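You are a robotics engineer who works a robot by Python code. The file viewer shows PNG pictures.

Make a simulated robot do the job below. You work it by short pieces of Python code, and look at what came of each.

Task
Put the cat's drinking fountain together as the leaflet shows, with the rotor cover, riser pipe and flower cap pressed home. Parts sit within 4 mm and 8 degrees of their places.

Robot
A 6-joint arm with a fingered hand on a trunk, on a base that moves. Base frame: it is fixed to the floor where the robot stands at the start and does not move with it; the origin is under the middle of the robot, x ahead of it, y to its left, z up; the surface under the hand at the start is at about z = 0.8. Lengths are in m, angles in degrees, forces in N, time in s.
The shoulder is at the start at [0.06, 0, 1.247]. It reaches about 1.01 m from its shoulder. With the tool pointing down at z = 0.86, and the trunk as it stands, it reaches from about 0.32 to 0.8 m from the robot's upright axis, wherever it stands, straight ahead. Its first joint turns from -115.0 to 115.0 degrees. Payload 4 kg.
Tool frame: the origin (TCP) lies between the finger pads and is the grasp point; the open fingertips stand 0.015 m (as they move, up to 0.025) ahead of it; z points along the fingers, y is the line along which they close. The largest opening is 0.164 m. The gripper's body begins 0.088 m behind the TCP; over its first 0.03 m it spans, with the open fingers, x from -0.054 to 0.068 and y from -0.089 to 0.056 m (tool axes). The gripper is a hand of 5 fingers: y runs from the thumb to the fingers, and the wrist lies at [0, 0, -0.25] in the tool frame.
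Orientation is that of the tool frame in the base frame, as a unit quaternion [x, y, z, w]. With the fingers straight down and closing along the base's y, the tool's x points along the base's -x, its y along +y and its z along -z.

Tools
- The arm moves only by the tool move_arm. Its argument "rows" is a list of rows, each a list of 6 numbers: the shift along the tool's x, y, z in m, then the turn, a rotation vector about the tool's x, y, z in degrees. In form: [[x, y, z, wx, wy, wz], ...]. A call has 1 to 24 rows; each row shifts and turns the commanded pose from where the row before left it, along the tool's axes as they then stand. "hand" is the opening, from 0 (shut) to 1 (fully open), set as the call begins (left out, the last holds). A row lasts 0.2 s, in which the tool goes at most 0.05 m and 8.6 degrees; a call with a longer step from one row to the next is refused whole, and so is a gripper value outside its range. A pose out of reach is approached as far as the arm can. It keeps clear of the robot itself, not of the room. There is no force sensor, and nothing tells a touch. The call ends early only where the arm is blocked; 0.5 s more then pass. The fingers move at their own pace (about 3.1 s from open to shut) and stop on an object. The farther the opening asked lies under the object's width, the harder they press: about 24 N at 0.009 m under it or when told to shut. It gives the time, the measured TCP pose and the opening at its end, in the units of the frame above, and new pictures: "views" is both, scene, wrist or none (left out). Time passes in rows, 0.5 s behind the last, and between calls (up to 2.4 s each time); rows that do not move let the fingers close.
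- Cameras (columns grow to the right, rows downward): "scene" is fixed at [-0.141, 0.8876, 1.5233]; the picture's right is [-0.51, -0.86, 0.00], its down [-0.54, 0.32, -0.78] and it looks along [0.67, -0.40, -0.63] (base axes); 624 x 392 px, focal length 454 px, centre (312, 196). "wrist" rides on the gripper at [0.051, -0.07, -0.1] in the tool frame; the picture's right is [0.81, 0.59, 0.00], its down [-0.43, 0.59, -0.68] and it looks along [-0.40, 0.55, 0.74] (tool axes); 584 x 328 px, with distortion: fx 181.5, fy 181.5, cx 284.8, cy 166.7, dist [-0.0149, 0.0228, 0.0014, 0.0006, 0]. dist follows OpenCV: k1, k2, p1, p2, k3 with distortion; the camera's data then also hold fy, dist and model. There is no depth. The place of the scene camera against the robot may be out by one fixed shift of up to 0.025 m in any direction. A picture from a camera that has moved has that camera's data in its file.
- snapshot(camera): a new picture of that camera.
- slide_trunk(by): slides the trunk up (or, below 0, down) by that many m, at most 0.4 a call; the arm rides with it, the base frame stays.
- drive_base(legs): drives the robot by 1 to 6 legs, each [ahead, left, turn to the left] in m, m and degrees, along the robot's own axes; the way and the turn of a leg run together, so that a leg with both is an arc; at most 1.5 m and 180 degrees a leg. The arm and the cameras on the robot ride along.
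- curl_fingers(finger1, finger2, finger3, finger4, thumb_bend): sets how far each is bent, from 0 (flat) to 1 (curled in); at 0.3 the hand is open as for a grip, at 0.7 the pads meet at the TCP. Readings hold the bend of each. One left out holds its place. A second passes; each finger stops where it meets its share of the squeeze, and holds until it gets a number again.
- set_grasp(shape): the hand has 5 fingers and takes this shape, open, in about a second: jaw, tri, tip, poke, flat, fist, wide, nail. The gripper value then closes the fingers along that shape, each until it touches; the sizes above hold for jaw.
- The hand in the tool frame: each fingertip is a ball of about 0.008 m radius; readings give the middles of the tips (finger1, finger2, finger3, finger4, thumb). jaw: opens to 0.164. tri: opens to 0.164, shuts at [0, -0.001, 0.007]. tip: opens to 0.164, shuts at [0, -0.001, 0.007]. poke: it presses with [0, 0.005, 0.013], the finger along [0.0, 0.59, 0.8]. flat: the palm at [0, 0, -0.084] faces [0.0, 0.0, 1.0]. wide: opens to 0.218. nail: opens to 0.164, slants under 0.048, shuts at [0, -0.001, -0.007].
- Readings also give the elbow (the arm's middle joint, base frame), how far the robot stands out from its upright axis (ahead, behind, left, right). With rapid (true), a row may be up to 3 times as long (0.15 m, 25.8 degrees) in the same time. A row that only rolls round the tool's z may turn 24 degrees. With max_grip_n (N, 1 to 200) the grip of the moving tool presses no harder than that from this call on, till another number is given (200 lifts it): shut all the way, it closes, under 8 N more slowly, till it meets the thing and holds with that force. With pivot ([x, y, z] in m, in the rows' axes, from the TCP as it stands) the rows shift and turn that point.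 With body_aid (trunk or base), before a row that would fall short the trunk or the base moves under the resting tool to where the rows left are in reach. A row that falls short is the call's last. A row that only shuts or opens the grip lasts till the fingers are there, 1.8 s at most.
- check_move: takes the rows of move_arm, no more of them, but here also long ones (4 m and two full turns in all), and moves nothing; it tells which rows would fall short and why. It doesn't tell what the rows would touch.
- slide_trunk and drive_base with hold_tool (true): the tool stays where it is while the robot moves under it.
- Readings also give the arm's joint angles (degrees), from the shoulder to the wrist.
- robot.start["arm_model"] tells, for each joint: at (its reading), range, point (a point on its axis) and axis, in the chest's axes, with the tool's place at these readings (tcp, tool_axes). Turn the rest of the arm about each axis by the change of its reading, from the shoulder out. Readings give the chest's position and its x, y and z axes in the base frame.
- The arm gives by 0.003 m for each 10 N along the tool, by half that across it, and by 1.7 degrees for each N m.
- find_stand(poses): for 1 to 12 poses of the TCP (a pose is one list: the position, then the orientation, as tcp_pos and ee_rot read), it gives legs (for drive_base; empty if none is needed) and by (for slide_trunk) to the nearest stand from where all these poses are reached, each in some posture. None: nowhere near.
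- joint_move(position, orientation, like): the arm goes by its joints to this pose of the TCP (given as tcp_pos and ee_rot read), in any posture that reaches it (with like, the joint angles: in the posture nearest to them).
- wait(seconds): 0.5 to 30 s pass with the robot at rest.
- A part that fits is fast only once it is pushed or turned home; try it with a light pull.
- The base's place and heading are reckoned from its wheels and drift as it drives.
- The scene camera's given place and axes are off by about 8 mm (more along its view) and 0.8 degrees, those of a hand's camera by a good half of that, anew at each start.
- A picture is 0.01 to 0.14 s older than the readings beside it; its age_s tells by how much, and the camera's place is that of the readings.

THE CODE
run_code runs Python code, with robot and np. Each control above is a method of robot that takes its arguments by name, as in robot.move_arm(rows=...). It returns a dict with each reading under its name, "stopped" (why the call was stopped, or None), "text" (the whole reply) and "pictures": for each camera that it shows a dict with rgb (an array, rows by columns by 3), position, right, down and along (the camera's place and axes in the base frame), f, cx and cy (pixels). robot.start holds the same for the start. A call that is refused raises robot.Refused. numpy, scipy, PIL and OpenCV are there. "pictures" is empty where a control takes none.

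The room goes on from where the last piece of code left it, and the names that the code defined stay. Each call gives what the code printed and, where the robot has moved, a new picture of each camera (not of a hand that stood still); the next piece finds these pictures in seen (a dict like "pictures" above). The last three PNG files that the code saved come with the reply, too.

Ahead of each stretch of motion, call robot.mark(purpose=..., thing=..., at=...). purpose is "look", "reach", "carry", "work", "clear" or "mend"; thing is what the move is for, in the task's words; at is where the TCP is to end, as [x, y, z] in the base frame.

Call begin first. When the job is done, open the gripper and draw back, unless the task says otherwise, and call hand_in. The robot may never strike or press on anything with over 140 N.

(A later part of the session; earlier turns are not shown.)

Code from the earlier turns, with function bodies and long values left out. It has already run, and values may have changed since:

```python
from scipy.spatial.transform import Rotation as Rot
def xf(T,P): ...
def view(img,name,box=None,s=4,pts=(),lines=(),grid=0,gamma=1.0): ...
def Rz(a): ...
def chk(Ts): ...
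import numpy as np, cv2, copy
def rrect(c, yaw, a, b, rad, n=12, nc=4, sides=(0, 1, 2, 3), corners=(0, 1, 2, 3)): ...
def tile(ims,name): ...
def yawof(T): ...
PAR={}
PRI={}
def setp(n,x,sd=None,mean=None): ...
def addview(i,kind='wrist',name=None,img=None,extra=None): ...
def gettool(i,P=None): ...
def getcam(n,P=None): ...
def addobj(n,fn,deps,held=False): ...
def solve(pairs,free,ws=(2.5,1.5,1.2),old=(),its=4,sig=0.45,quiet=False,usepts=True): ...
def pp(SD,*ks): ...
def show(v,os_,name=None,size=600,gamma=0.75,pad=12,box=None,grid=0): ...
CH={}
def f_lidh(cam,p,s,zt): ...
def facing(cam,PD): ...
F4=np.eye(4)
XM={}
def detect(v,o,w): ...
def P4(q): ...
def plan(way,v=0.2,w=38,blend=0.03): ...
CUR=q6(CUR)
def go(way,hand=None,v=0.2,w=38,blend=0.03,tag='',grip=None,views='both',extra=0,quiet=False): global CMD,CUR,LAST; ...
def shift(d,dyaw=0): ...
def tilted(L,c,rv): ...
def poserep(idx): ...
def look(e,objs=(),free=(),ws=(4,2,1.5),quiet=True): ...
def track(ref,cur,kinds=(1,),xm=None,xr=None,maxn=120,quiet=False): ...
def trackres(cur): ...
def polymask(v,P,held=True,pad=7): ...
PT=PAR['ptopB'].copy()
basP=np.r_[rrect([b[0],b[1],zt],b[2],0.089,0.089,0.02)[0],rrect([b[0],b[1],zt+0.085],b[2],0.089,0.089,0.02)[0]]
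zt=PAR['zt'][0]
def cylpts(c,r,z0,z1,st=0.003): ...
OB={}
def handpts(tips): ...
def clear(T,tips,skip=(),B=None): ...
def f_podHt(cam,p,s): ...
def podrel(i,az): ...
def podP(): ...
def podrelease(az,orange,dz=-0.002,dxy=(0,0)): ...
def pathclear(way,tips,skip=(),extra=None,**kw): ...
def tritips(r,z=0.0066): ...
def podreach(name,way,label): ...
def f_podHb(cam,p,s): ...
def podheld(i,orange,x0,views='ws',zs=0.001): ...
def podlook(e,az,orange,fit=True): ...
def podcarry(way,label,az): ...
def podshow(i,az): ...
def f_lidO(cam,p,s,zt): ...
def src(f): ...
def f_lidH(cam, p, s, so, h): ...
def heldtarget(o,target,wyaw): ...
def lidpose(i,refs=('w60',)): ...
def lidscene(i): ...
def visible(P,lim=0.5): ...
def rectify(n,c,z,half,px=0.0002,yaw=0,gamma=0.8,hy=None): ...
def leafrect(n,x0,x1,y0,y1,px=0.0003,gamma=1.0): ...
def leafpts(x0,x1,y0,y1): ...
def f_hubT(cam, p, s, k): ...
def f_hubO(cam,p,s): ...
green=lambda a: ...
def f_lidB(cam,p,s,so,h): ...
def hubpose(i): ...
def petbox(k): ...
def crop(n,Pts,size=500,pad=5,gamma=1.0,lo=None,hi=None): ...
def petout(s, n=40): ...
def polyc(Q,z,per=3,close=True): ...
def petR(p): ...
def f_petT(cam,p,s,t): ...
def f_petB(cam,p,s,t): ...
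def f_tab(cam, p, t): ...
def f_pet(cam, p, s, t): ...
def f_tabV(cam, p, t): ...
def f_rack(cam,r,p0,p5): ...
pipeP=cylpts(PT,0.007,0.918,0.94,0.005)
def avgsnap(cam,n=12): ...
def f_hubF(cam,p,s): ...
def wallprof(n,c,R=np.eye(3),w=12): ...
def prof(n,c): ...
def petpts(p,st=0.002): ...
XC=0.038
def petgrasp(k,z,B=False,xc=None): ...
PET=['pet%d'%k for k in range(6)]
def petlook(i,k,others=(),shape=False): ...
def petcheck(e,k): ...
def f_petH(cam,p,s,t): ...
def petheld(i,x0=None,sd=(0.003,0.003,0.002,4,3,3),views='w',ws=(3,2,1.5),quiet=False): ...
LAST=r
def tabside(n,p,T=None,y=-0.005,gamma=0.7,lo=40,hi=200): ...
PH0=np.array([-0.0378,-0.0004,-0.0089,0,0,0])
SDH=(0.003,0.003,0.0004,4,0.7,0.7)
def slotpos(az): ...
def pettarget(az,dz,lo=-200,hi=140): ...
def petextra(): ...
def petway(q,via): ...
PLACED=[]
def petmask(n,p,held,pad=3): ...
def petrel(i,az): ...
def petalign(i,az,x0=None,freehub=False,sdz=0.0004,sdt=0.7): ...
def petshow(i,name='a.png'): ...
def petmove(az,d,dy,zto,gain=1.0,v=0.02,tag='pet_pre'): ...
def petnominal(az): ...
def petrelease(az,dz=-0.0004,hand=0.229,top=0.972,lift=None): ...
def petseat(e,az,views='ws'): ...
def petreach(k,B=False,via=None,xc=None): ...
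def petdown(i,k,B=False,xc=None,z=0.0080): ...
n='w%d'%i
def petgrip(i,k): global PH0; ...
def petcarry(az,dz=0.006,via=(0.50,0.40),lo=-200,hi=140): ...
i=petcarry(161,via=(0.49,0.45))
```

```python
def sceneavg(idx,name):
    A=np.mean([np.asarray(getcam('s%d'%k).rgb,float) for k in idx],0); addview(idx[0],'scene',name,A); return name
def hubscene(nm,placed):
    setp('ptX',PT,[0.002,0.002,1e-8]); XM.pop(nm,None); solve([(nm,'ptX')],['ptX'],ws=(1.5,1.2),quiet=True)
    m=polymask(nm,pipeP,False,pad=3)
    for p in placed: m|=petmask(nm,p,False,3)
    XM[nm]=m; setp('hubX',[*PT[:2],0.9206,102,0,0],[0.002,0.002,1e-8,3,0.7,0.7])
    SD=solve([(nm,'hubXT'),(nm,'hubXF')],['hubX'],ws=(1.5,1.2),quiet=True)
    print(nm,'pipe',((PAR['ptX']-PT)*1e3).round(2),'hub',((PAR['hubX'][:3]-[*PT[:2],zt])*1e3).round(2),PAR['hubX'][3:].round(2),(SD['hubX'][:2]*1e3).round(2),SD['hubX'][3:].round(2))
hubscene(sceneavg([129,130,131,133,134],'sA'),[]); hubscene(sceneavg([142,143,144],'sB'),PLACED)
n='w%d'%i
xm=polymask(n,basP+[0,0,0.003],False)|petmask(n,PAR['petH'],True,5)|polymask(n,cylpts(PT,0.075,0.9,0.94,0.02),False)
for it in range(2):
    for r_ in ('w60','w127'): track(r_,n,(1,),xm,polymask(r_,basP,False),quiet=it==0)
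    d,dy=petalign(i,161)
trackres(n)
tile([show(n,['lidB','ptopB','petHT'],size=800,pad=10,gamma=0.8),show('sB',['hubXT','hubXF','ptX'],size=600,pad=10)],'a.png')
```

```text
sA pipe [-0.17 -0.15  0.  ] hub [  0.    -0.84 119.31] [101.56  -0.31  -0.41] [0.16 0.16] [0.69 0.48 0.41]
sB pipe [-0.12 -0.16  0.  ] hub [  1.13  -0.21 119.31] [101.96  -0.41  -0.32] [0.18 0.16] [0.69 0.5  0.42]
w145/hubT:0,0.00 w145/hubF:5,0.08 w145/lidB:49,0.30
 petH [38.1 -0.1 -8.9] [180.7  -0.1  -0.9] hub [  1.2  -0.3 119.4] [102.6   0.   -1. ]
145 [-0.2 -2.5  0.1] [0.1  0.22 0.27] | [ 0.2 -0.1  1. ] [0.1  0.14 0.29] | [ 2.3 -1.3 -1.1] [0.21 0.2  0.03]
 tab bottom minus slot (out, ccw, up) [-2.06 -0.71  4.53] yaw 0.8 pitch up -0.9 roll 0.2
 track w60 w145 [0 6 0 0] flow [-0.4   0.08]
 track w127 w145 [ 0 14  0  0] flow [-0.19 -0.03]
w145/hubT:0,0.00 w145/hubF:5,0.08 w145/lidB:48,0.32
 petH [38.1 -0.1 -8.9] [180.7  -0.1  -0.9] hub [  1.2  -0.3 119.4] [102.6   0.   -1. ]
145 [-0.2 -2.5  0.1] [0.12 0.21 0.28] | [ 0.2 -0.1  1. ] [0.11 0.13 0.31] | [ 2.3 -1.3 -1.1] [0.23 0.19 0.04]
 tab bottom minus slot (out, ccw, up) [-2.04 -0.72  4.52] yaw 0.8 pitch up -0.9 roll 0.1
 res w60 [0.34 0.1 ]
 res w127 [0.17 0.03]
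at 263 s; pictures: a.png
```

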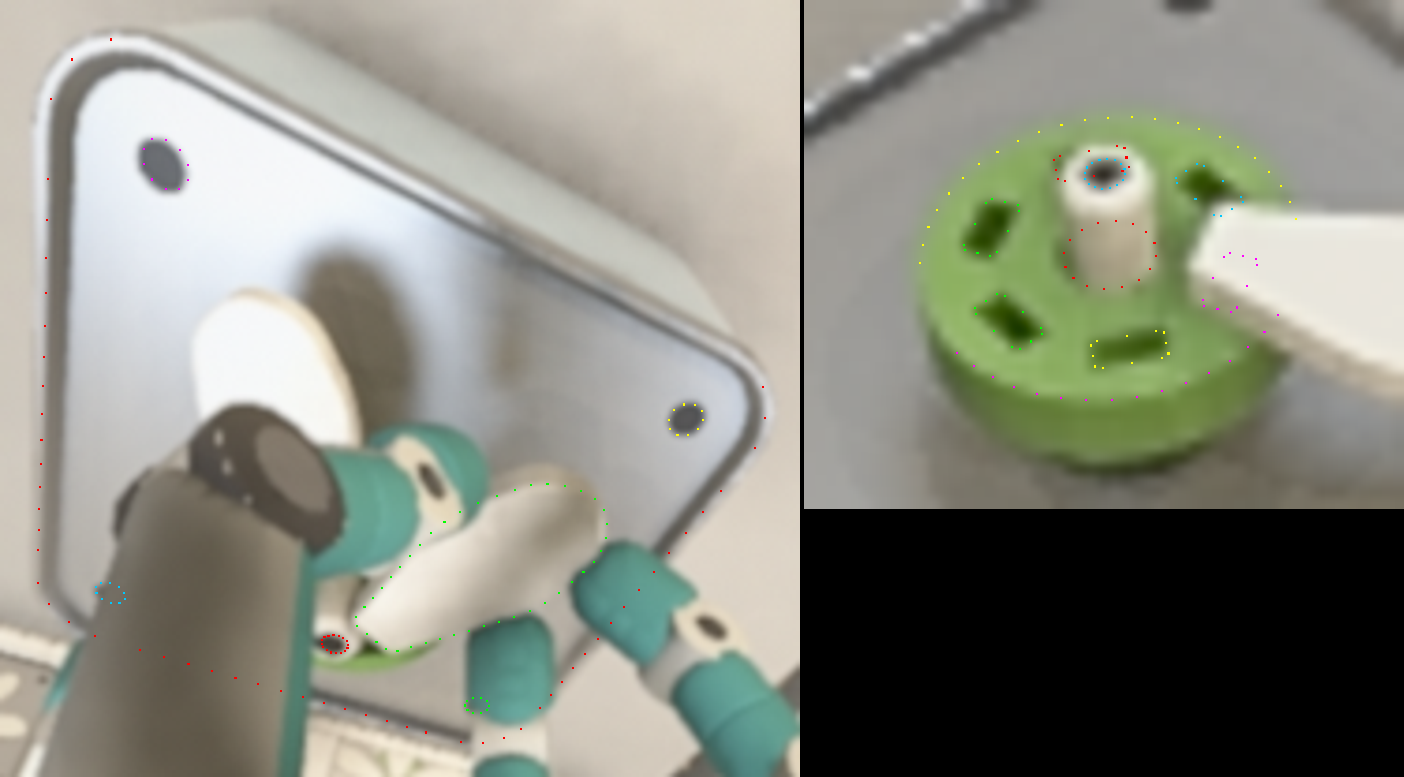

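```python
def f_lidB2(cam,p,s,r):
    q=[p[0],p[1],p[3]]; Z=[p[2]]
    fl=rrect([p[0],p[1],p[2]+s[1]],p[3],r[0],r[0],r[1],n=10,nc=3); f=facing(cam,fl)
    return tilted([fl+(1,f<-0.15)]+[m+(np.ones(len(m[0]),bool),) for m in f_lidh(cam,q,s,Z)],p[:3],p[4:6])
setp('lidI',[0.081,0.017],[0.002,0.003]); addobj('lidB',f_lidB2,['lidW','lidS','lidI']); CH['lidB']=lambda a:100*np.log(a.mean(-1)+10)
vsL=['w122','w125','w127','w136','w137','w138','w139','w141','w145']
SD=solve([(v_,'lidB') for v_ in vsL],['lidI'],ws=(3,2)); pp(SD)
tile([show(v_,['lidB'],size=520,pad=10,gamma=0.9) for v_ in ['w127','w141','w145']],'a.png')
```

```text
w122/lidB:4,0.76 w125/lidB:8,0.19 w127/lidB:27,0.22 w136/lidB:10,0.19 w137/lidB:8,0.32 w138/lidB:7,0.40 w139/lidB:6,0.06 w141/lidB:35,0.22 w145/lidB:43,0.33
  lidI [0.0825 0.0182] sd(e-3) [0.1 0.6]
at 263 s; pictures: a.png
```

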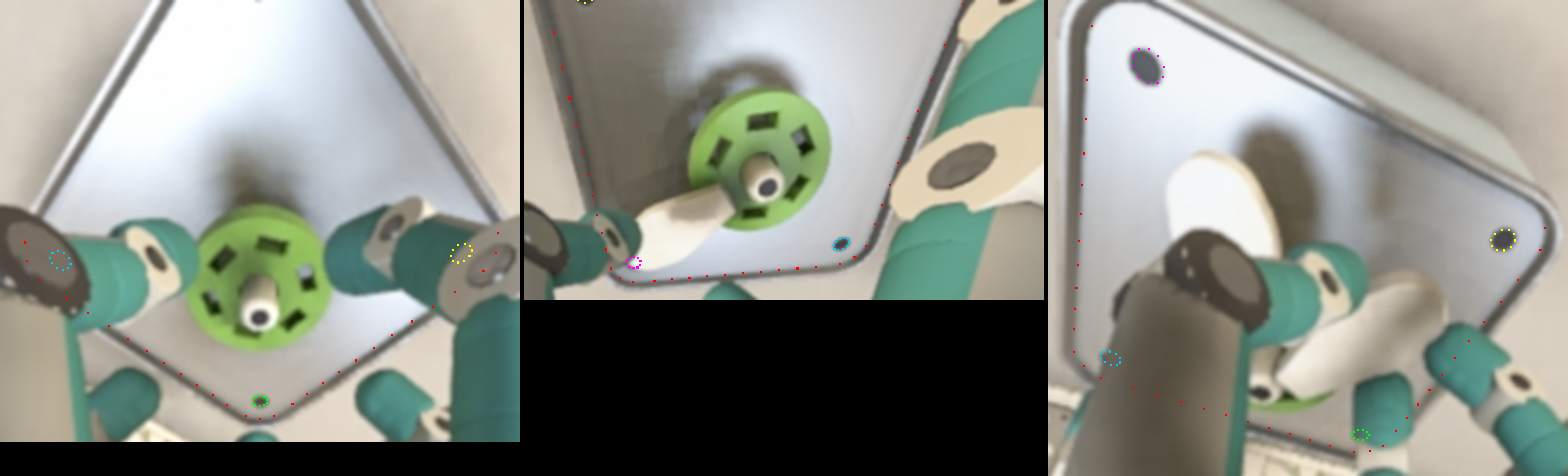

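```python
n='w%d'%i
setp('lidW',PAR['lidW'],[0.001,0.001,0.001,0.5,0.3,0.3]); setp('lidS',PAR['lidS'],[0.0005,0.0003,0.0003]); setp('lidI',PAR['lidI'],[0.001,0.002])
# pipe top without the extra masks
for v_ in ['w127','w136','w137','w141','w145']:
    X_=XM.pop(v_,None); detect(v_,'ptopB',1.5); XM[v_]=X_
oldp=[(v_,'ptopB') for v_ in ['w127','w136','w137','w141','w145']]+[('w145','petHT'),('s145','petHT')]
SD=solve([(v_,'lidB') for v_ in ['w127','w136','w137','w141','w145','sA','sB']],['lidW','lidS','lidI','p127','p136','p137','p141','p145','petH'],ws=(1.5,1.2),old=oldp); pp(SD,'lidW','lidS','lidI','p145','petH')
poserep([127,136,137,141,145]); d,dy=petrel(i,161)
# scene camera alone, height taken from the joint fit
T=gettool(i)@F4; p=PAR['petH']; R=T[:3,:3]@petR(p); setp('petW',[*xf(T,p[:3]),np.degrees(np.arctan2(R[1,0],R[0,0])),np.degrees(-R[1,2]),np.degrees(R[0,2])],[0.002,0.002,1e-8,2,0.3,0.3]); x0=PAR['petW'].copy()
X_=XM.pop('s%d'%i); SD=solve([('s%d'%i,'petWT')],['petW'],ws=(1.5,1.2)); XM['s%d'%i]=X_; print('scene-only shift',((PAR['petW'][:3]-x0[:3])@Rz(162)*1e3).round(2),(PAR['petW']-x0)[3:].round(1),(SD['petW'][:2]*1e3).round(2))
tile([show(n,['lidB','ptopB','petHT'],size=800,pad=10,gamma=0.8),show('s%d'%i,['petHT','ptopB'],size=600,pad=10)],'a.png')
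```

```text
w127/lidB:27,0.21 w136/lidB:8,0.14 w137/lidB:6,0.10 w141/lidB:34,0.11 w145/lidB:43,0.11 sA/lidB:66,0.10 sB/lidB:66,0.10
  lidW [ 0.3624  0.6931  0.8814 11.478   0.1839  0.119 ] sd(e-3) [  0.2   0.1   0.4  71.3 119.7 115.2]
  lidS [0.0932 0.0058 0.0042] sd(e-3) [0.2 0.3 0.1]
  lidI [0.082  0.0188] sd(e-3) [0.2 0.6]
  p145 [-0.0001 -0.0008 -0.0001 -0.0018  0.0024 -0.0033] sd(e-3) [0.2 0.2 0.3 1.6 0.9 0.7]
  petH [  0.038   -0.0002  -0.0087 180.9513  -0.1349  -0.5621] sd(e-3) [  0.2   0.3   0.3 540.8 650.9 471.9]
127 [ 0.2 -0.5 -1.4] [0.04 0.03 0.03] | [-0.8  0.6  0.4] [ 0.21 -0.05  0.11] | [ 0.6 -1.   0.2] [-0.13  0.06 -0.03]
136 [-0.1  1.  -1.6] [ 0.07  0.01 -0.03] | [-0.5  0.7  0.9] [ 0.05  0.07 -0.05] | [1.3 2.2 0.9] [ 0.1   0.24 -0.15]
137 [ 0.1  0.3 -0.5] [ 0.01 -0.   -0.02] | [ 0.1  0.8 -0.7] [-0.01  0.22 -0.06] | [1.2 1.6 0.4] [ 0.08  0.28 -0.16]
141 [-0.1 -0.4 -0.8] [-0.03  0.03  0.04] | [-0.6 -0.3  1. ] [ 0.08  0.09 -0.13] | [ 0.6  0.3 -0.5] [ 0.3   0.17 -0.19]
145 [-0.4 -2.  -0.4] [0.14 0.1  0.19] | [-0.   0.4  0.5] [0.13 0.02 0.22] | [ 2.1 -0.7 -1.6] [ 0.24  0.08 -0.05]
 tab bottom minus slot (out, ccw, up) [-1.53 -1.03  4.25] yaw 0.9 pitch up -0.6 roll 0.1
s145/petWT:11,0.10
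scene-only shift [0.25 0.22 0.  ] [-0.8 -0.  -0. ] [0.45 0.52]
at 263 s; pictures: a.png
```

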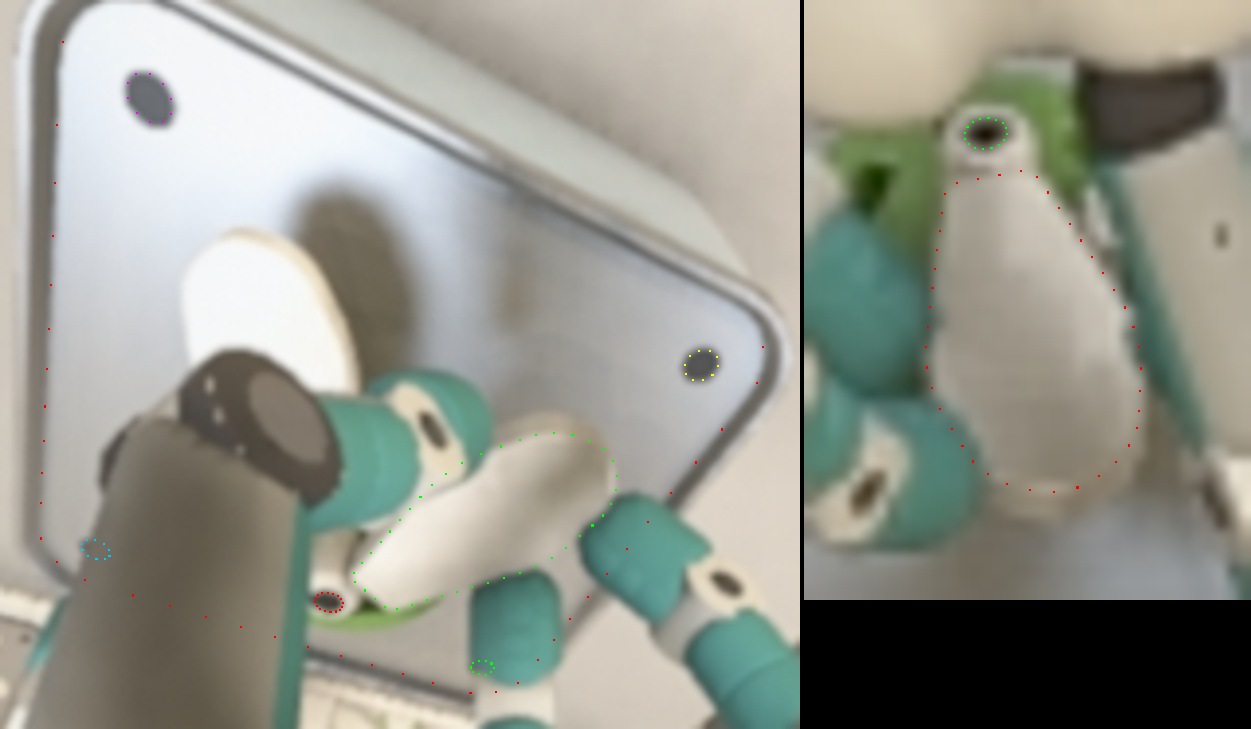

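```python
PAR['hubW'][3:]=[102.3,-0.2,-0.65]; d,dy=petrel(i,161)
e=petmove(161,d,0,0.0017,0.8)
i=look(e); n='w%d'%i
def petalignB(i,az,**kw):
    n='w%d'%i; xm=polymask(n,basP+[0,0,0.003],False)|petmask(n,PAR['petH'],True,5)|polymask(n,cylpts(PT,0.075,0.9,0.94,0.02),False)
    petalign(i,az,**kw); track('w145',n,(1,),xm,xm,quiet=False); return petalign(i,az,**kw)
d,dy=petalignB(i,161)
tile([show(n,['lidB','ptopB','petHT'],size=800,pad=10,gamma=0.8),show('s%d'%i,['petHT','ptopB'],size=600,pad=10)],'a.png')
```

```text
tab bottom minus slot (out, ccw, up) [-1.53 -0.93  4.15] yaw 1.3 pitch up -0.6 roll 0.1
#146 pet_pre t=263.5 tcp [0.3143 0.7096 0.9493] d_cmd(mm) [ 2.3  0.4 -1.7] w 0.0283 | cam-derived d(mm) [ 2.3  1.2 -0.9] rot [ 0.06  0.07 -0.32] bend [0.27, 0.64, 0.63, 0.27, 0.63]
w146/hubT:2,0.34 w146/hubF:6,0.10 w146/lidB:43,0.13
 petH [38.  -0.8 -8.8] [180.3  -0.2   0. ] hub [  1.2  -0.3 119.4] [102.3  -0.2  -0.6]
146 [-0.2 -1.5 -0.4] [ 0.01 -0.01  0.03] | [-0.3 -0.7  0.5] [-0.05 -0.   -0.03] | [ 2.  -0.3 -1.3] [ 0.06  0.06 -0.29]
 tab bottom minus slot (out, ccw, up) [-0.01  0.18  2.02] yaw 0.4 pitch up -0.1 roll 0.3
 track w145 w146 [ 0 24  0  0] flow [-1.04 -0.1 ]
w146/hubT:2,0.38 w146/hubF:6,0.15 w146/lidB:43,0.14
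 petH [38.  -0.8 -8.8] [180.3  -0.2  -0.1] hub [  1.2  -0.3 119.4] [102.3  -0.2  -0.6]
146 [-0.2 -1.7 -0.3] [0.11 0.04 0.23] | [-0.2 -0.9  0.5] [0.05 0.05 0.17] | [ 2.1 -0.5 -1.2] [ 0.16  0.11 -0.09]
 tab bottom minus slot (out, ccw, up) [-0.06  0.16  1.99] yaw 0.6 pitch up -0.1 roll 0.2
at 264 s; pictures: scene, wrist, a.png
```

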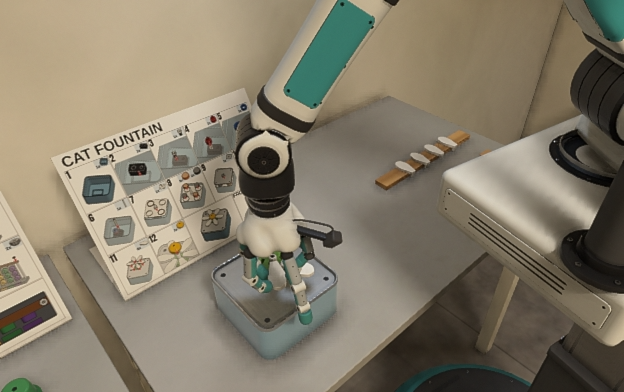

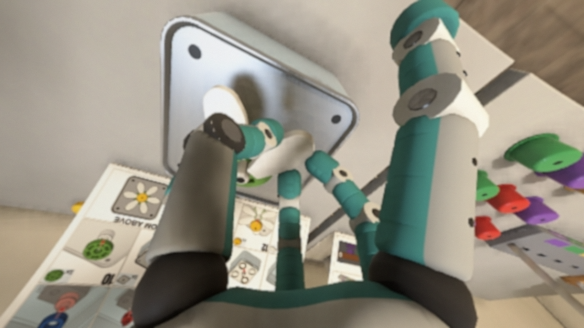

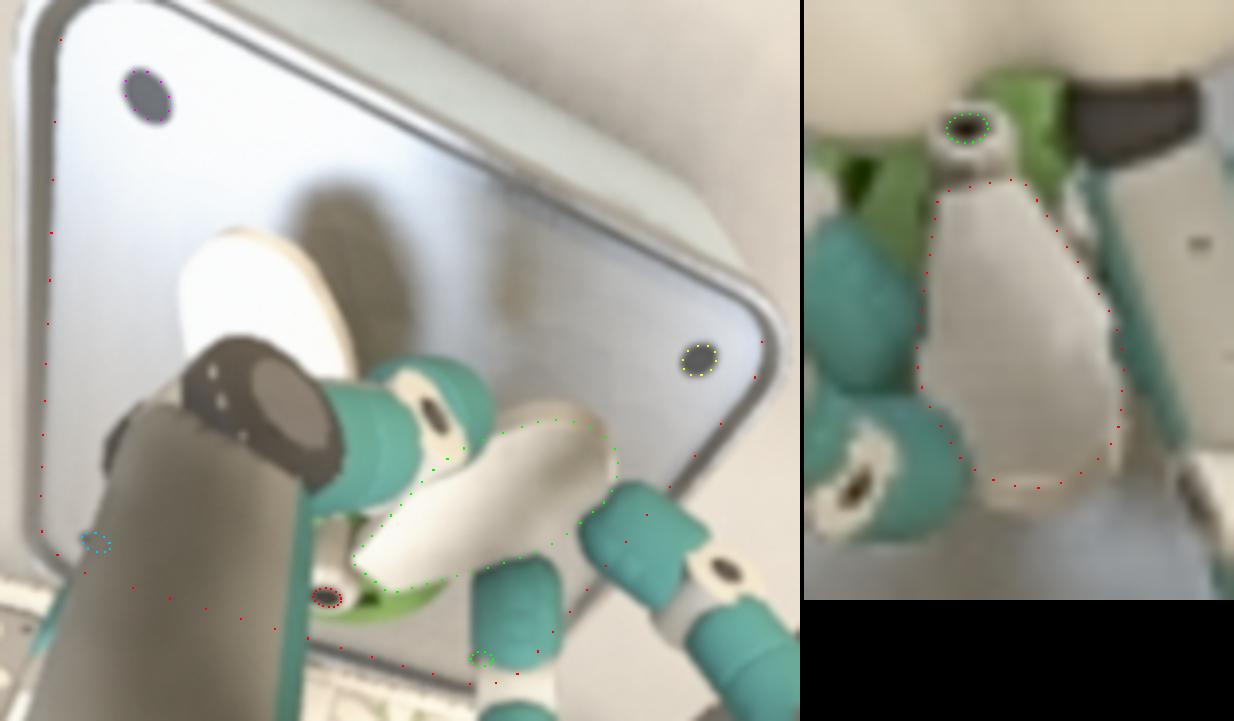

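```python
e=go([shift([0,0,-0.0048])],v=0.012,tag='pet_in1',extra=1); e['contact']=True
i=look(e); n='w%d'%i; d,dy=petalign(i,161,sdz=0.001,sdt=2); print(np.array(e['r']['fingertips'])[[1,2,4]])
def handdiff(i,j,box=(235,110,335,190)):
    return [view(getcam('w%d'%k).rgb,None,box,6.5,gamma=0.8) for k in (i,j)]
tile(handdiff(i-1,i)+[show('s%d'%i,['petHT','ptopB'],size=520,pad=10)],'a.png')
```

```text
#147 pet_in1 t=264.6 tcp [0.313  0.7096 0.9456] d_cmd(mm) [ 1.   0.4 -0.6] w 0.0290 | cam-derived d(mm) [ 2.2 -0.3  0.2] rot [ 0.08  0.01 -0.29] bend [0.27, 0.64, 0.63, 0.27, 0.63]
w147/hubT:5,0.24 w147/hubF:8,0.05 w147/lidB:43,0.12
 petH [37.9 -1.1 -9. ] [179.2   0.4  -0.1] hub [  1.2  -0.3 119.4] [102.3  -0.2  -0.6]
147 [-0.6 -0.1 -0.6] [ 0.03 -0.01 -0.01] | [ 0.6 -0.9  0.2] [-0.11 -0.04 -0.03] | [ 1.6 -0.5 -0.4] [ 0.12  0.   -0.3 ]
 tab bottom minus slot (out, ccw, up) [ 0.44  0.5  -2.05] yaw -0.7 pitch up -0.3 roll -0.3
[[ 0.0115  0.0168  0.0066]
 [-0.0132  0.0179  0.0071]
 [-0.0003 -0.0222  0.0058]]
at 265 s; pictures: scene, wrist, a.png
```

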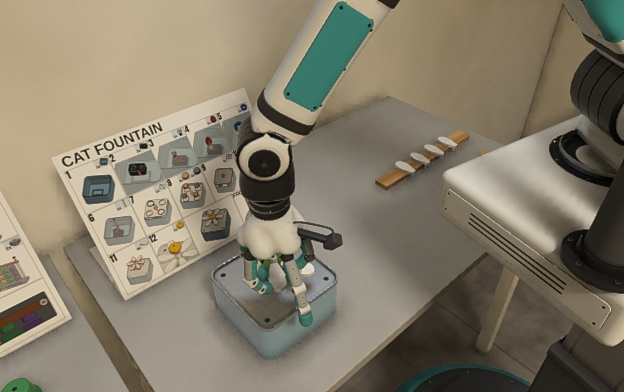

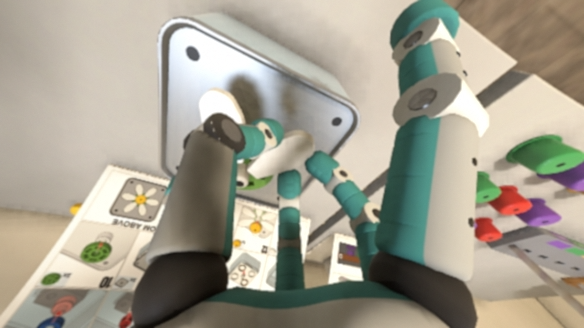

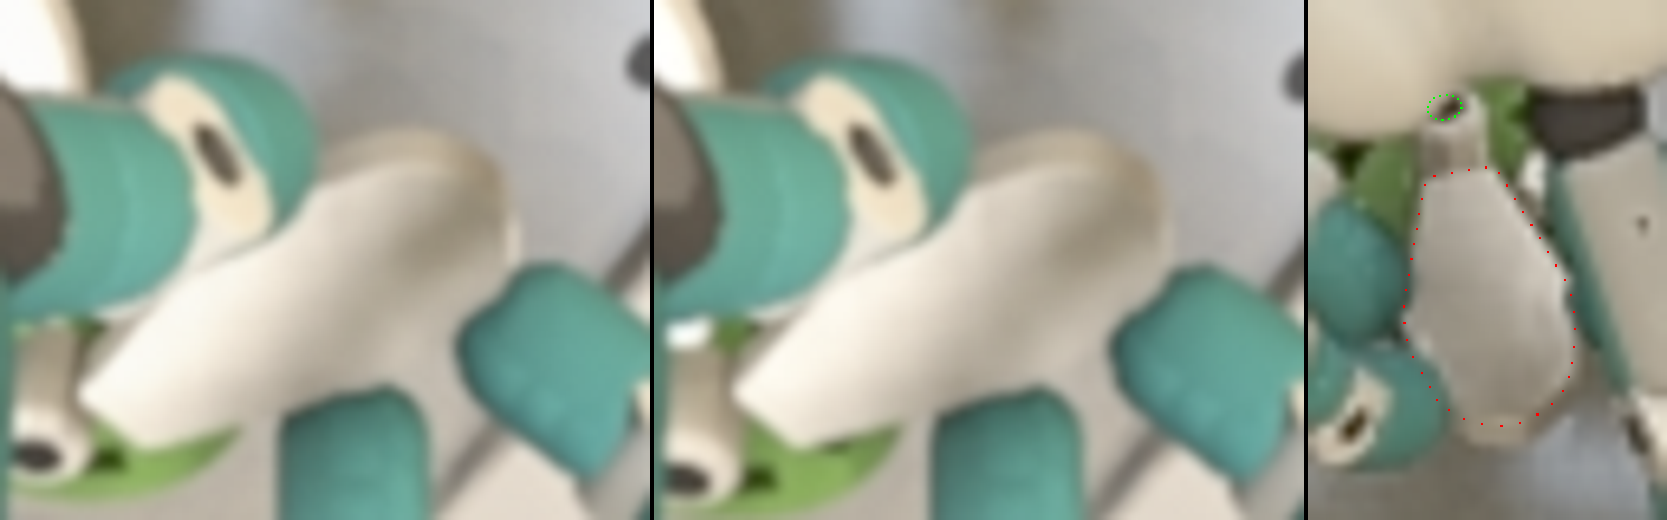

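```python
s,a=slotpos(161); c=Rz(a)@[-0.0002,-0.0002,-0.0090]
e=go([shift(c)],v=0.018,tag='pet_in2',extra=1); e['contact']=True
i=look(e); n='w%d'%i; d,dy=petalign(i,161,sdz=0.001,sdt=2); print(np.array(e['r']['fingertips'])[[1,2,4]])
tile(handdiff(i-1,i)+[show('s%d'%i,['petHT','ptopB'],size=520,pad=10)],'a.png')
```

```text
#148 pet_in2 t=265.9 tcp [0.3136 0.7098 0.9371] d_cmd(mm) [ 1.3  0.5 -0.1] w 0.0285 | cam-derived d(mm) [2.2 1.2 1.2] rot [ 0.09  0.02 -0.33] bend [0.27, 0.64, 0.63, 0.27, 0.63]
w148/hubT:11,0.27 w148/hubF:9,0.07 w148/lidB:43,0.16
 petH [38.3 -0.5 -8.2] [180.6  -0.1  -1.1] hub [  1.2  -0.3 119.4] [102.3  -0.2  -0.6]
148 [-0.8 -1.6 -1. ] [ 0.04 -0.01  0.03] | [ 0.1 -0.9  0.4] [ 0.01 -0.05 -0.04] | [ 1.4 -0.4  0.2] [ 0.12  0.01 -0.3 ]
 tab bottom minus slot (out, ccw, up) [-0.32 -0.03 -9.75] yaw 0.6 pitch up -1.3 roll 0.2
[[ 0.0127  0.0176  0.0067]
 [-0.0127  0.019   0.0067]
 [-0.0003 -0.0222  0.0058]]
at 266 s; pictures: scene, wrist, a.png
```

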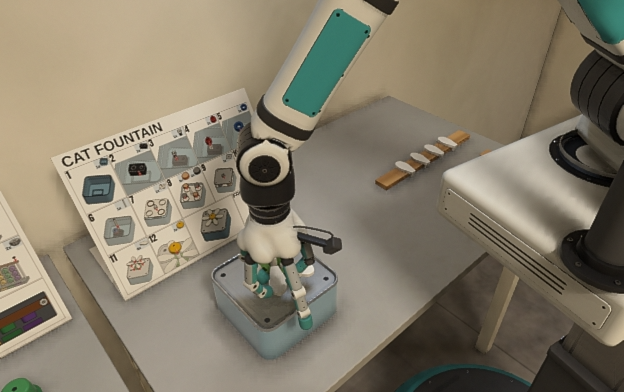

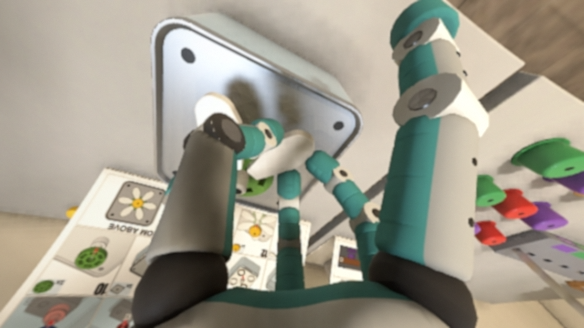

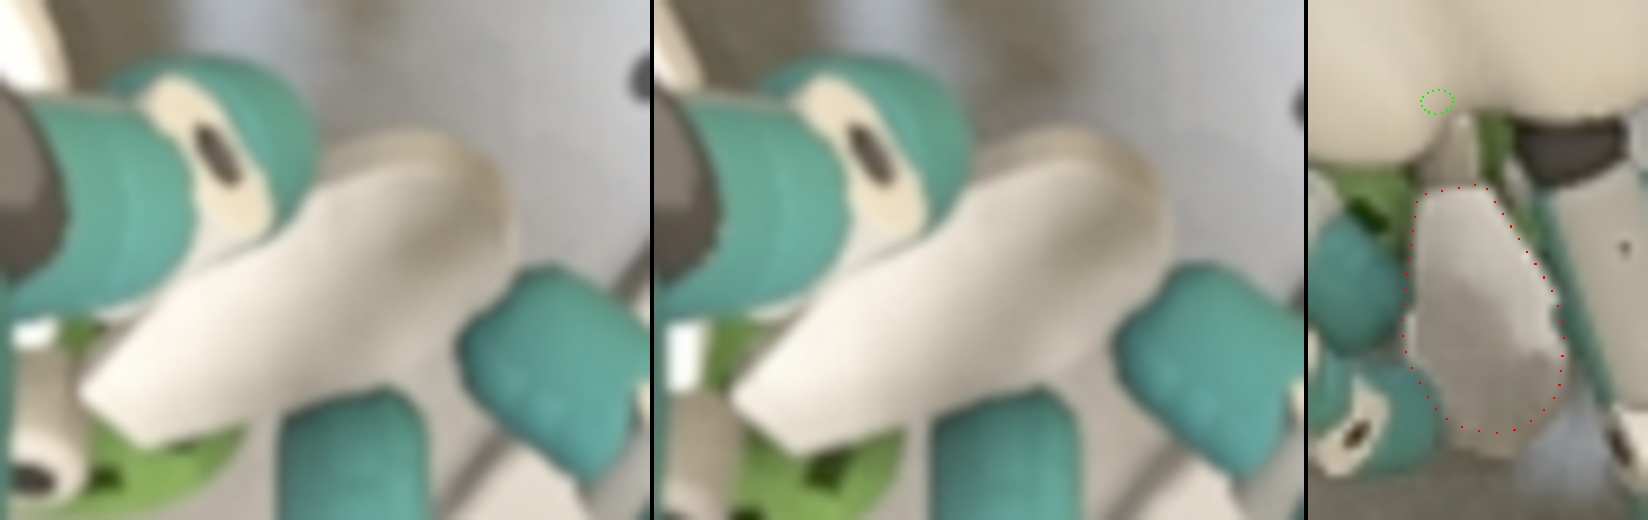

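```python
e=petrelease(161,dz=0.0)
i=petseat(e,161)
```

```text
#149 pet_open t=267.6 tcp [0.3145 0.7086 0.9368] d_cmd(mm) [ 2.2 -0.7 -0.4] w 0.0373 bend [0.0, 0.61, 0.61, 0.09, 0.61]
[[ 0.1117 -0.0361 -0.0097]
 [ 0.0155  0.0221  0.007 ]
 [-0.0162  0.0218  0.0069]
 [-0.1076 -0.0353 -0.0061]
 [ 0.     -0.0275  0.007 ]]
#150 pet_left t=268.5 tcp [0.314  0.7093 0.9703] d_cmd(mm) [ 1.7 -0.  -1.7] w 0.0373 | cam-derived d(mm) [1.5 1.5 0.6] rot [-0.04 -0.27 -0.28] bend [0.0, 0.61, 0.61, 0.0, 0.61]
w150/hubT:15,0.28 w150/hubF:11,0.34 w150/lidB:42,0.18 s150/hubT:9,0.41 s150/hubF:1,0.52
 hub [  1.4   0.1 119.6] [104.3   0.7  -1.7]
 petal root off (out,ccw,up) [3.4 1.1 1. ] middle [ 3.1  0.7 -3.1] yaw to basin 2.5 pitch up -7.8 roll -1.5
at 269 s; pictures: scene, wrist, a.png
```

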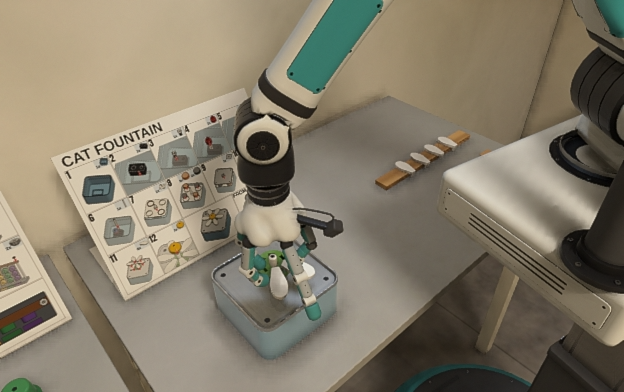

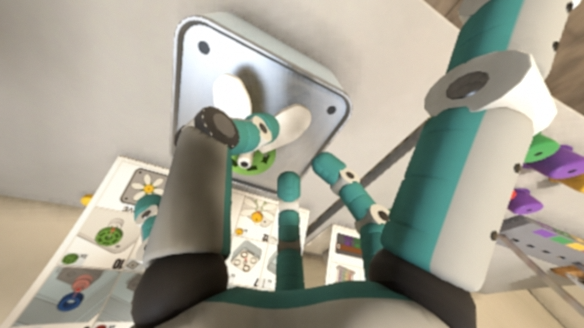

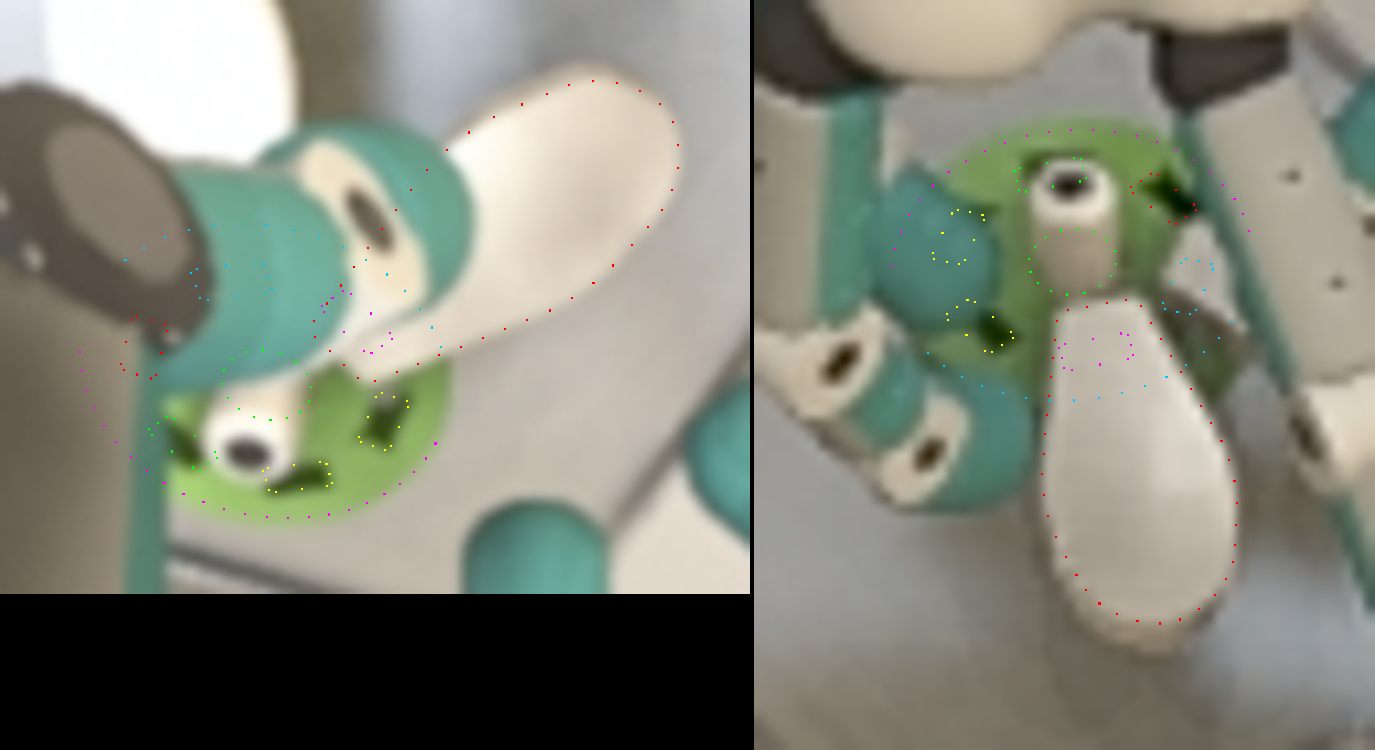

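```python
PLACED.append(PAR['petW'].copy()); OB['fl1']=petpts(PLACED[1])
i=petreach(4,False,via=(0.47,0.42)); n='w%d'%i
petlook(i,4,(3,2))
im1=show(n,['petT4','petB4','petT3'],size=600,pad=20,gamma=0.7)
def flowerscene(nm,azs):
    # hub and placed petals from the scene camera alone; petals tied loosely to their slots
    for it,ws in enumerate([(3,2),(1.5,1.2),(1.2,)]):
        XM.pop(nm,None); m=polymask(nm,pipeP,False,pad=2)
        for p in PLACED: m|=petmask(nm,p,False,3)
        XM[nm]=m; h=PAR['hubW'].copy(); tl=np.hypot(h[4],h[5])
        PRI['hubW']=(np.r_[PT[:2],0.9205+0.0155*np.radians(tl),h[3:]],np.array([0.001,0.001,0.0003,3,3,3]))
        SD=solve([(nm,'hubT'),(nm,'hubF')],['hubW'],ws=ws,quiet=it<2)
        XM[nm]=polymask(nm,pipeP,False,pad=2)
        for k,az in enumerate(azs):
            p0=petnominal(az); p0[2]+=0.0008; p0[4:]=PLACED[k][4:]; setp('petW',PLACED[k],[0.0012,0.0012,0.0006,3,4,4],p0)
            solve([(nm,'petWT')],['petW'],ws=ws,quiet=True); PLACED[k]=PAR['petW'].copy()
    h=PAR['hubW']; print(' hub',((h[:3]-[*PT[:2],zt])*1e3).round(1),h[3:].round(1),'sd',SD['hubW'][3:].round(1))
    for k,az in enumerate(azs):
        p=PLACED[k]; R=petR(p); a=PAR['basin'][2]+60*np.round((az-PAR['basin'][2])/60); Rl=Rz(a).T@R; nom=np.r_[PT[:2],0.9205+0.0076]+Rz(a)@[0.0145,0,0]
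        print('  petal',az,'root',((p[:3]-nom)@Rz(a)*1e3).round(1),'middle',((p[:3]+R@[0.03,0,0]-nom)@Rz(a)*1e3-[30,0,0]).round(1),'yaw',round((p[3]-a+180)%360-180,1),'pitch up',round(np.degrees(Rl[2,0]),1),'roll',round(np.degrees(Rl[2,1]),1))
        OB['fl%d'%k]=petpts(p)
    for k in range(len(azs)): addobj('flT%d'%k,lambda cam,s,t,k=k:f_petT(cam,PLACED[k],s,t),['petS','petT']); CH['flT%d'%k]=CH['petT0']
    return show(nm,['hubT','hubF']+['flT%d'%k for k in range(len(azs))],size=800,pad=8,gamma=0.9)
AZS=[221,161]
im2=flowerscene('s%d'%i,AZS); tile([im1,im2],'a.png')
```

```text
path (np.float64(18.5), 'pipe', 2, [0.331, 0.675, 0.973, -15.05])
#151 pet4_above t=273.3 tcp [0.62   0.0217 0.851 ] d_cmd(mm) [-1.8 -1.9 -2.3] w 0.0374 | cam-derived d(mm) [-1.  -2.6 -1.4] rot [ 0.25  0.07 -0.41] bend [0.0, 0.61, 0.61, 0.0, 0.61]
w151/petT4:35,0.09 w151/petB4:8,0.11 w151/petT3:23,0.11 w151/petT2:16,0.18
  pet4 [ 0.5847  0.0152  0.8213 11.2112  0.      0.    ] sd(e-3) [  0.6   0.6   0.  388.3   0.    0. ]
  p151 [-0.     -0.      0.0001 -0.0003  0.0002  0.0001] sd(e-3) [0.5 0.5 0.3 1.9 2.  2. ]
 tool in petal frame [36.2 -0.9 30.1] yaw -0.47
s151/hubT:34,0.15 s151/hubF:27,0.08
 hub [ -0.3  -0.5 121.1] [103.5   0.6  -7. ] sd [0.8 0.9 1. ]
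  petal 221 root [2.4 1.2 0.7] middle [ 1.9  2.5 -4.5] yaw 2.2 pitch up -9.9 roll 4.8
  petal 161 root [0.4 1.6 0.4] middle [-0.1  2.7 -5.2] yaw 2.0 pitch up -10.6 roll 1.5
at 273 s; pictures: scene, wrist, a.png
```

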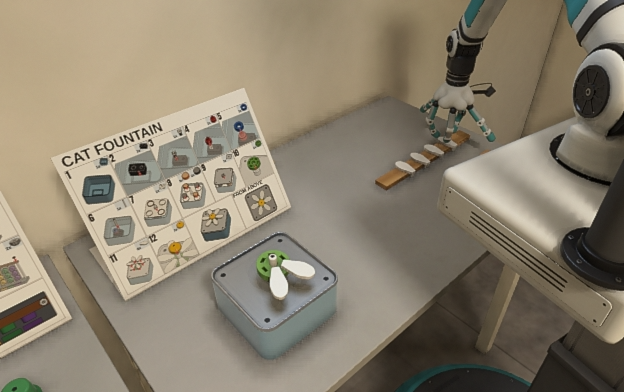

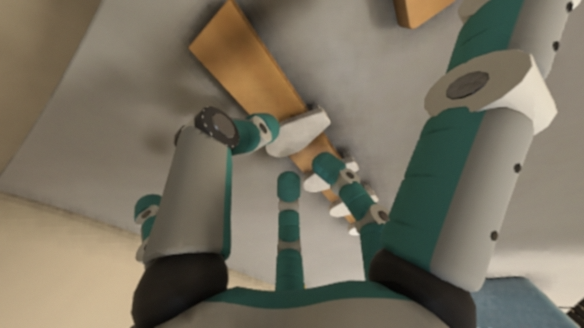

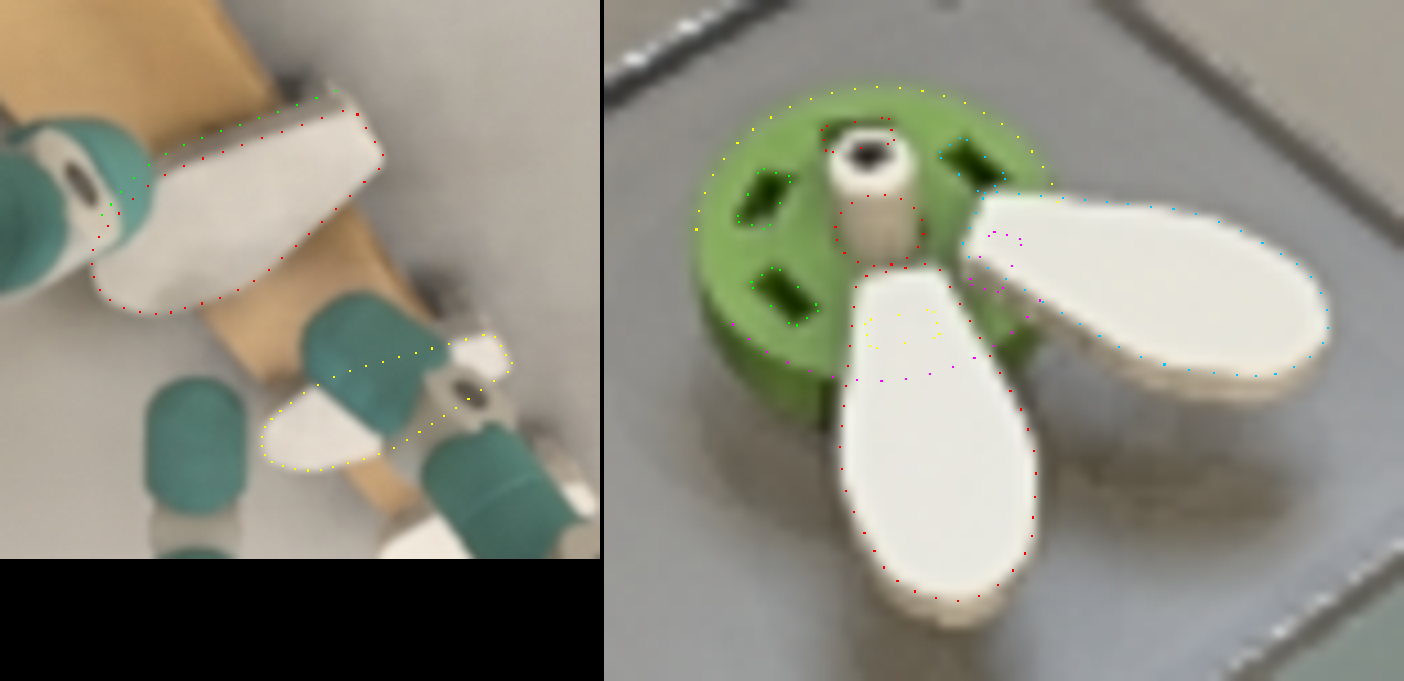

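```python
h=PAR['hubW']; OB['hub']=(cylpts((0,0),0.0295,-0.013,0))@Rot.from_rotvec([h[4],h[5],0],degrees=True).as_matrix().T+h[:3]
i=petdown(i,4); n='w%d'%i
tile([show(n,['petT4','petB4'],size=800,pad=30,gamma=0.7),show('s%d'%i,['petT4'],size=600,pad=15)],'a.png')
```

```text
d [  1.    1.3 -23.4]
#152 pet_down t=274.3 tcp [0.6202 0.0244 0.8296] d_cmd(mm) [-2.6 -0.6 -0.2] w 0.0378 | cam-derived d(mm) [-2.4 -0.   0.5] rot [ 0.07  0.12 -0.39] bend [0.0, 0.61, 0.61, 0.0, 0.61]
w152/petT4:37,0.14 w152/petB4:7,0.22
 tool in petal frame [37.7  2.4  8.6]
[[21.5, 23.0, 2.2], [53.7, 22.5, 3.1], [38.2, -25.0, 1.8]]
at 274 s; pictures: scene, wrist, a.png
```

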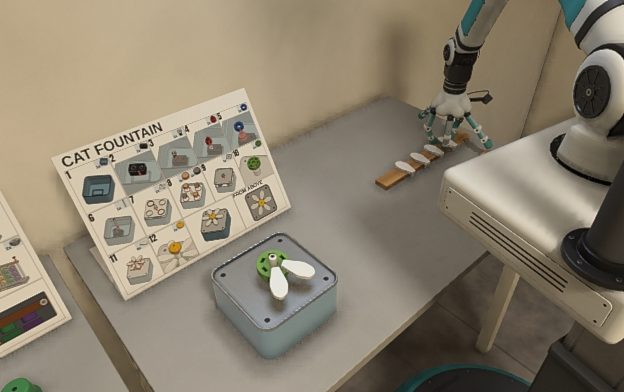

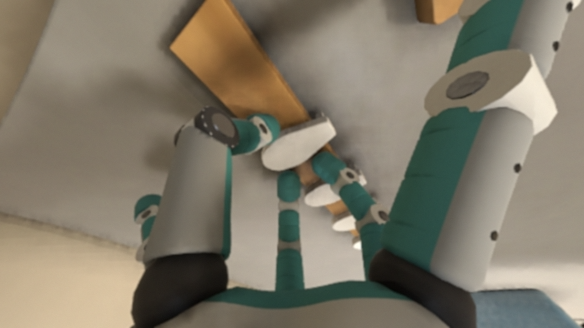

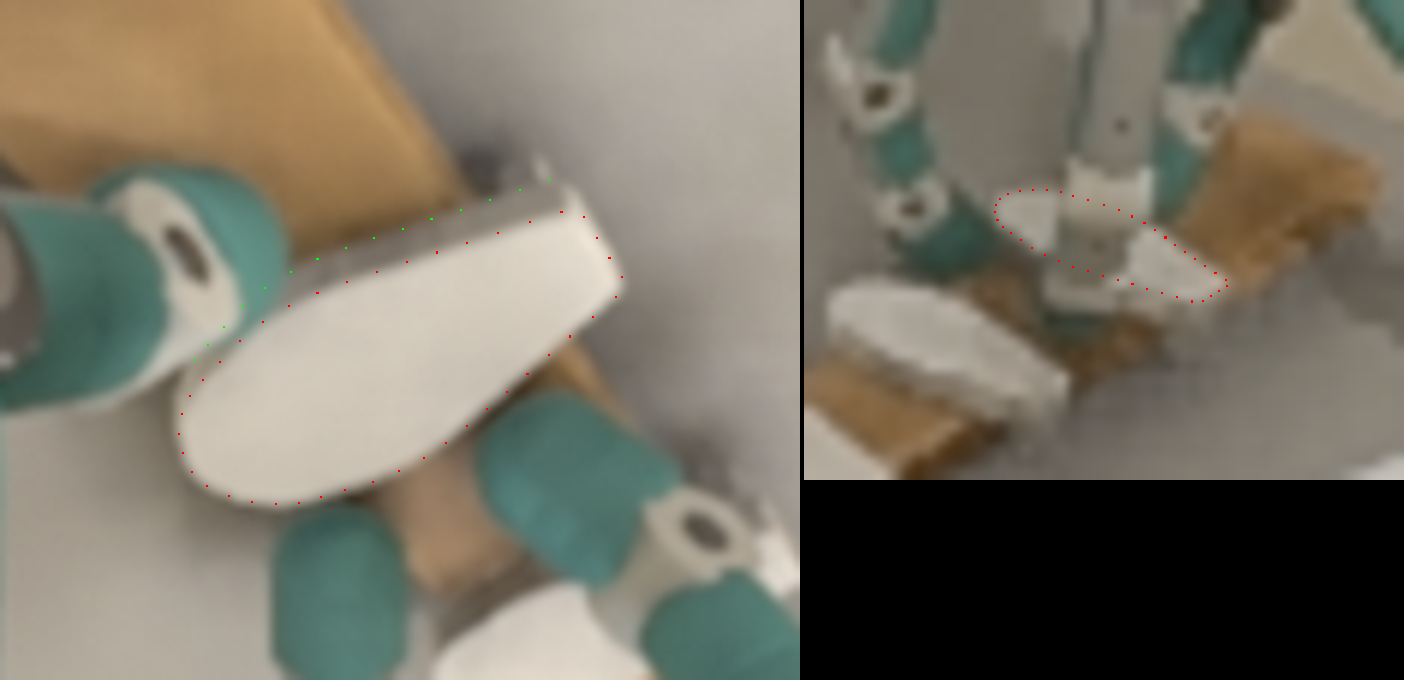

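```python
j=petgrip(i,4)
i=petcarry(341,dz=0.0065,via=(0.52,0.36))
def petalign(i,az,x0=None,freehub=False,sdz=0.0004,sdt=0.7,hubsd=(0.0004,0.0004,0.0002,2,0.7,0.7)):
    n='w%d'%i; s='s%d'%i; x0=PH0 if x0 is None else x0
    PRI['p%d'%i]=(np.zeros(6),np.array([0.001]*3+[0.002]*3))
    for it,ws in enumerate([(3.5,2.5),(1.5,1.2)]):
        for v_ in (n,s): XM.pop(v_,None)
        PRI['petH']=(np.array(x0),np.array([0.003,0.003,sdz,4,sdt,sdt]))
        solve([(n,'petHT')],['petH'],ws=(2,1.5),quiet=True)
        if it: detect(s,'petHT',1.5)
        detect(n,'ptopB',ws[0])
        for v_ in (n,s):
            m=polymask(v_,pipeP,False,pad=3)|petmask(v_,PAR['petH'],True,5)
            for p in PLACED: m|=petmask(v_,p,False,5)
            XM[v_]=m
        prs_=[(n,'hubT'),(n,'hubF'),(n,'lidB')]+([(s,'hubT'),(s,'hubF')] if freehub else [])
        free=['p%d'%i,'petH']+(['hubW'] if freehub else [])
        if freehub and it==0: PRI['hubW']=(PAR['hubW'].copy(),np.array(hubsd))
        SD=solve(prs_,free,ws=ws,old=[(n,'petHT'),(n,'ptopB')]+([(s,'petHT')] if it else []),quiet=it==0)
    p=PAR['petH']; print(' petH',(p[:3]*1e3).round(1),p[3:].round(1),'hub',((PAR['hubW'][:3]-[*PT[:2],zt])*1e3).round(1),PAR['hubW'][3:].round(1)); poserep([i])
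    return petrel(i,az)
HS2=(0.0007,0.0007,0.0005,2,1.5,1.5)
d,dy=petalign(i,341,freehub=True,hubsd=HS2); petshow(i)
```

```text
PH0 [-37.7  -2.7  -8.7] [ 0.5 -0.1 -0.1]
#153 pet_grip t=275.4 tcp [0.6206 0.0243 0.8293] d_cmd(mm) [-2.2 -0.7 -0.5] w 0.0304 | cam-derived d(mm) [-1.9 -0.2  0.1] rot [ 0.07  0.08 -0.37] bend [0.1, 0.63, 0.64, 0.09, 0.62]
[[0.0128, 0.0177, 0.0066], [-0.0126, 0.0171, 0.0055], [0.0007, -0.0223, 0.006]]
w153/petHT:29,0.10
 petH [-37.9  -1.4  -8.6] [ 0.9 -0.5 -0.5] grip point [ 0.1 -0.8 -8.3] sd [0.2 0.3 0.4] [0.5 0.5 0.4]
[(9.3, 'rack', 7), (10.5, 'pipe', 7), (6.7, 'hub', 7)]
#154 pet_over t=280.8 tcp [0.4143 0.6776 0.9561] d_cmd(mm) [ 1.5 -0.2 -1.9] w 0.0304 | cam-derived d(mm) [1.8 0.1 0.2] rot [ 0.23 -0.21 -0.17] bend [0.27, 0.63, 0.64, 0.26, 0.62]
w154/hubT:30,0.19 w154/hubF:17,0.07 w154/lidB:18,0.20 s154/hubT:29,0.16 s154/hubF:14,0.08
 petH [-37.8  -2.5  -8.6] [ 1.6 -0.2 -1.3] hub [ -0.5  -0.2 121.3] [103.1   1.3  -6.6]
154 [-0.6  0.3 -2.3] [ 0.01 -0.07  0.01] | [-0.3  0.7 -0.2] [ 0.1  -0.25 -0.01] | [ 1.2  0.5 -2.1] [ 0.24 -0.28 -0.16]
 tab bottom minus slot (out, ccw, up) [1.57 0.02 4.45] yaw 0.9 pitch up 1.0 roll 0.6
at 281 s; pictures: scene, wrist, a.png
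```

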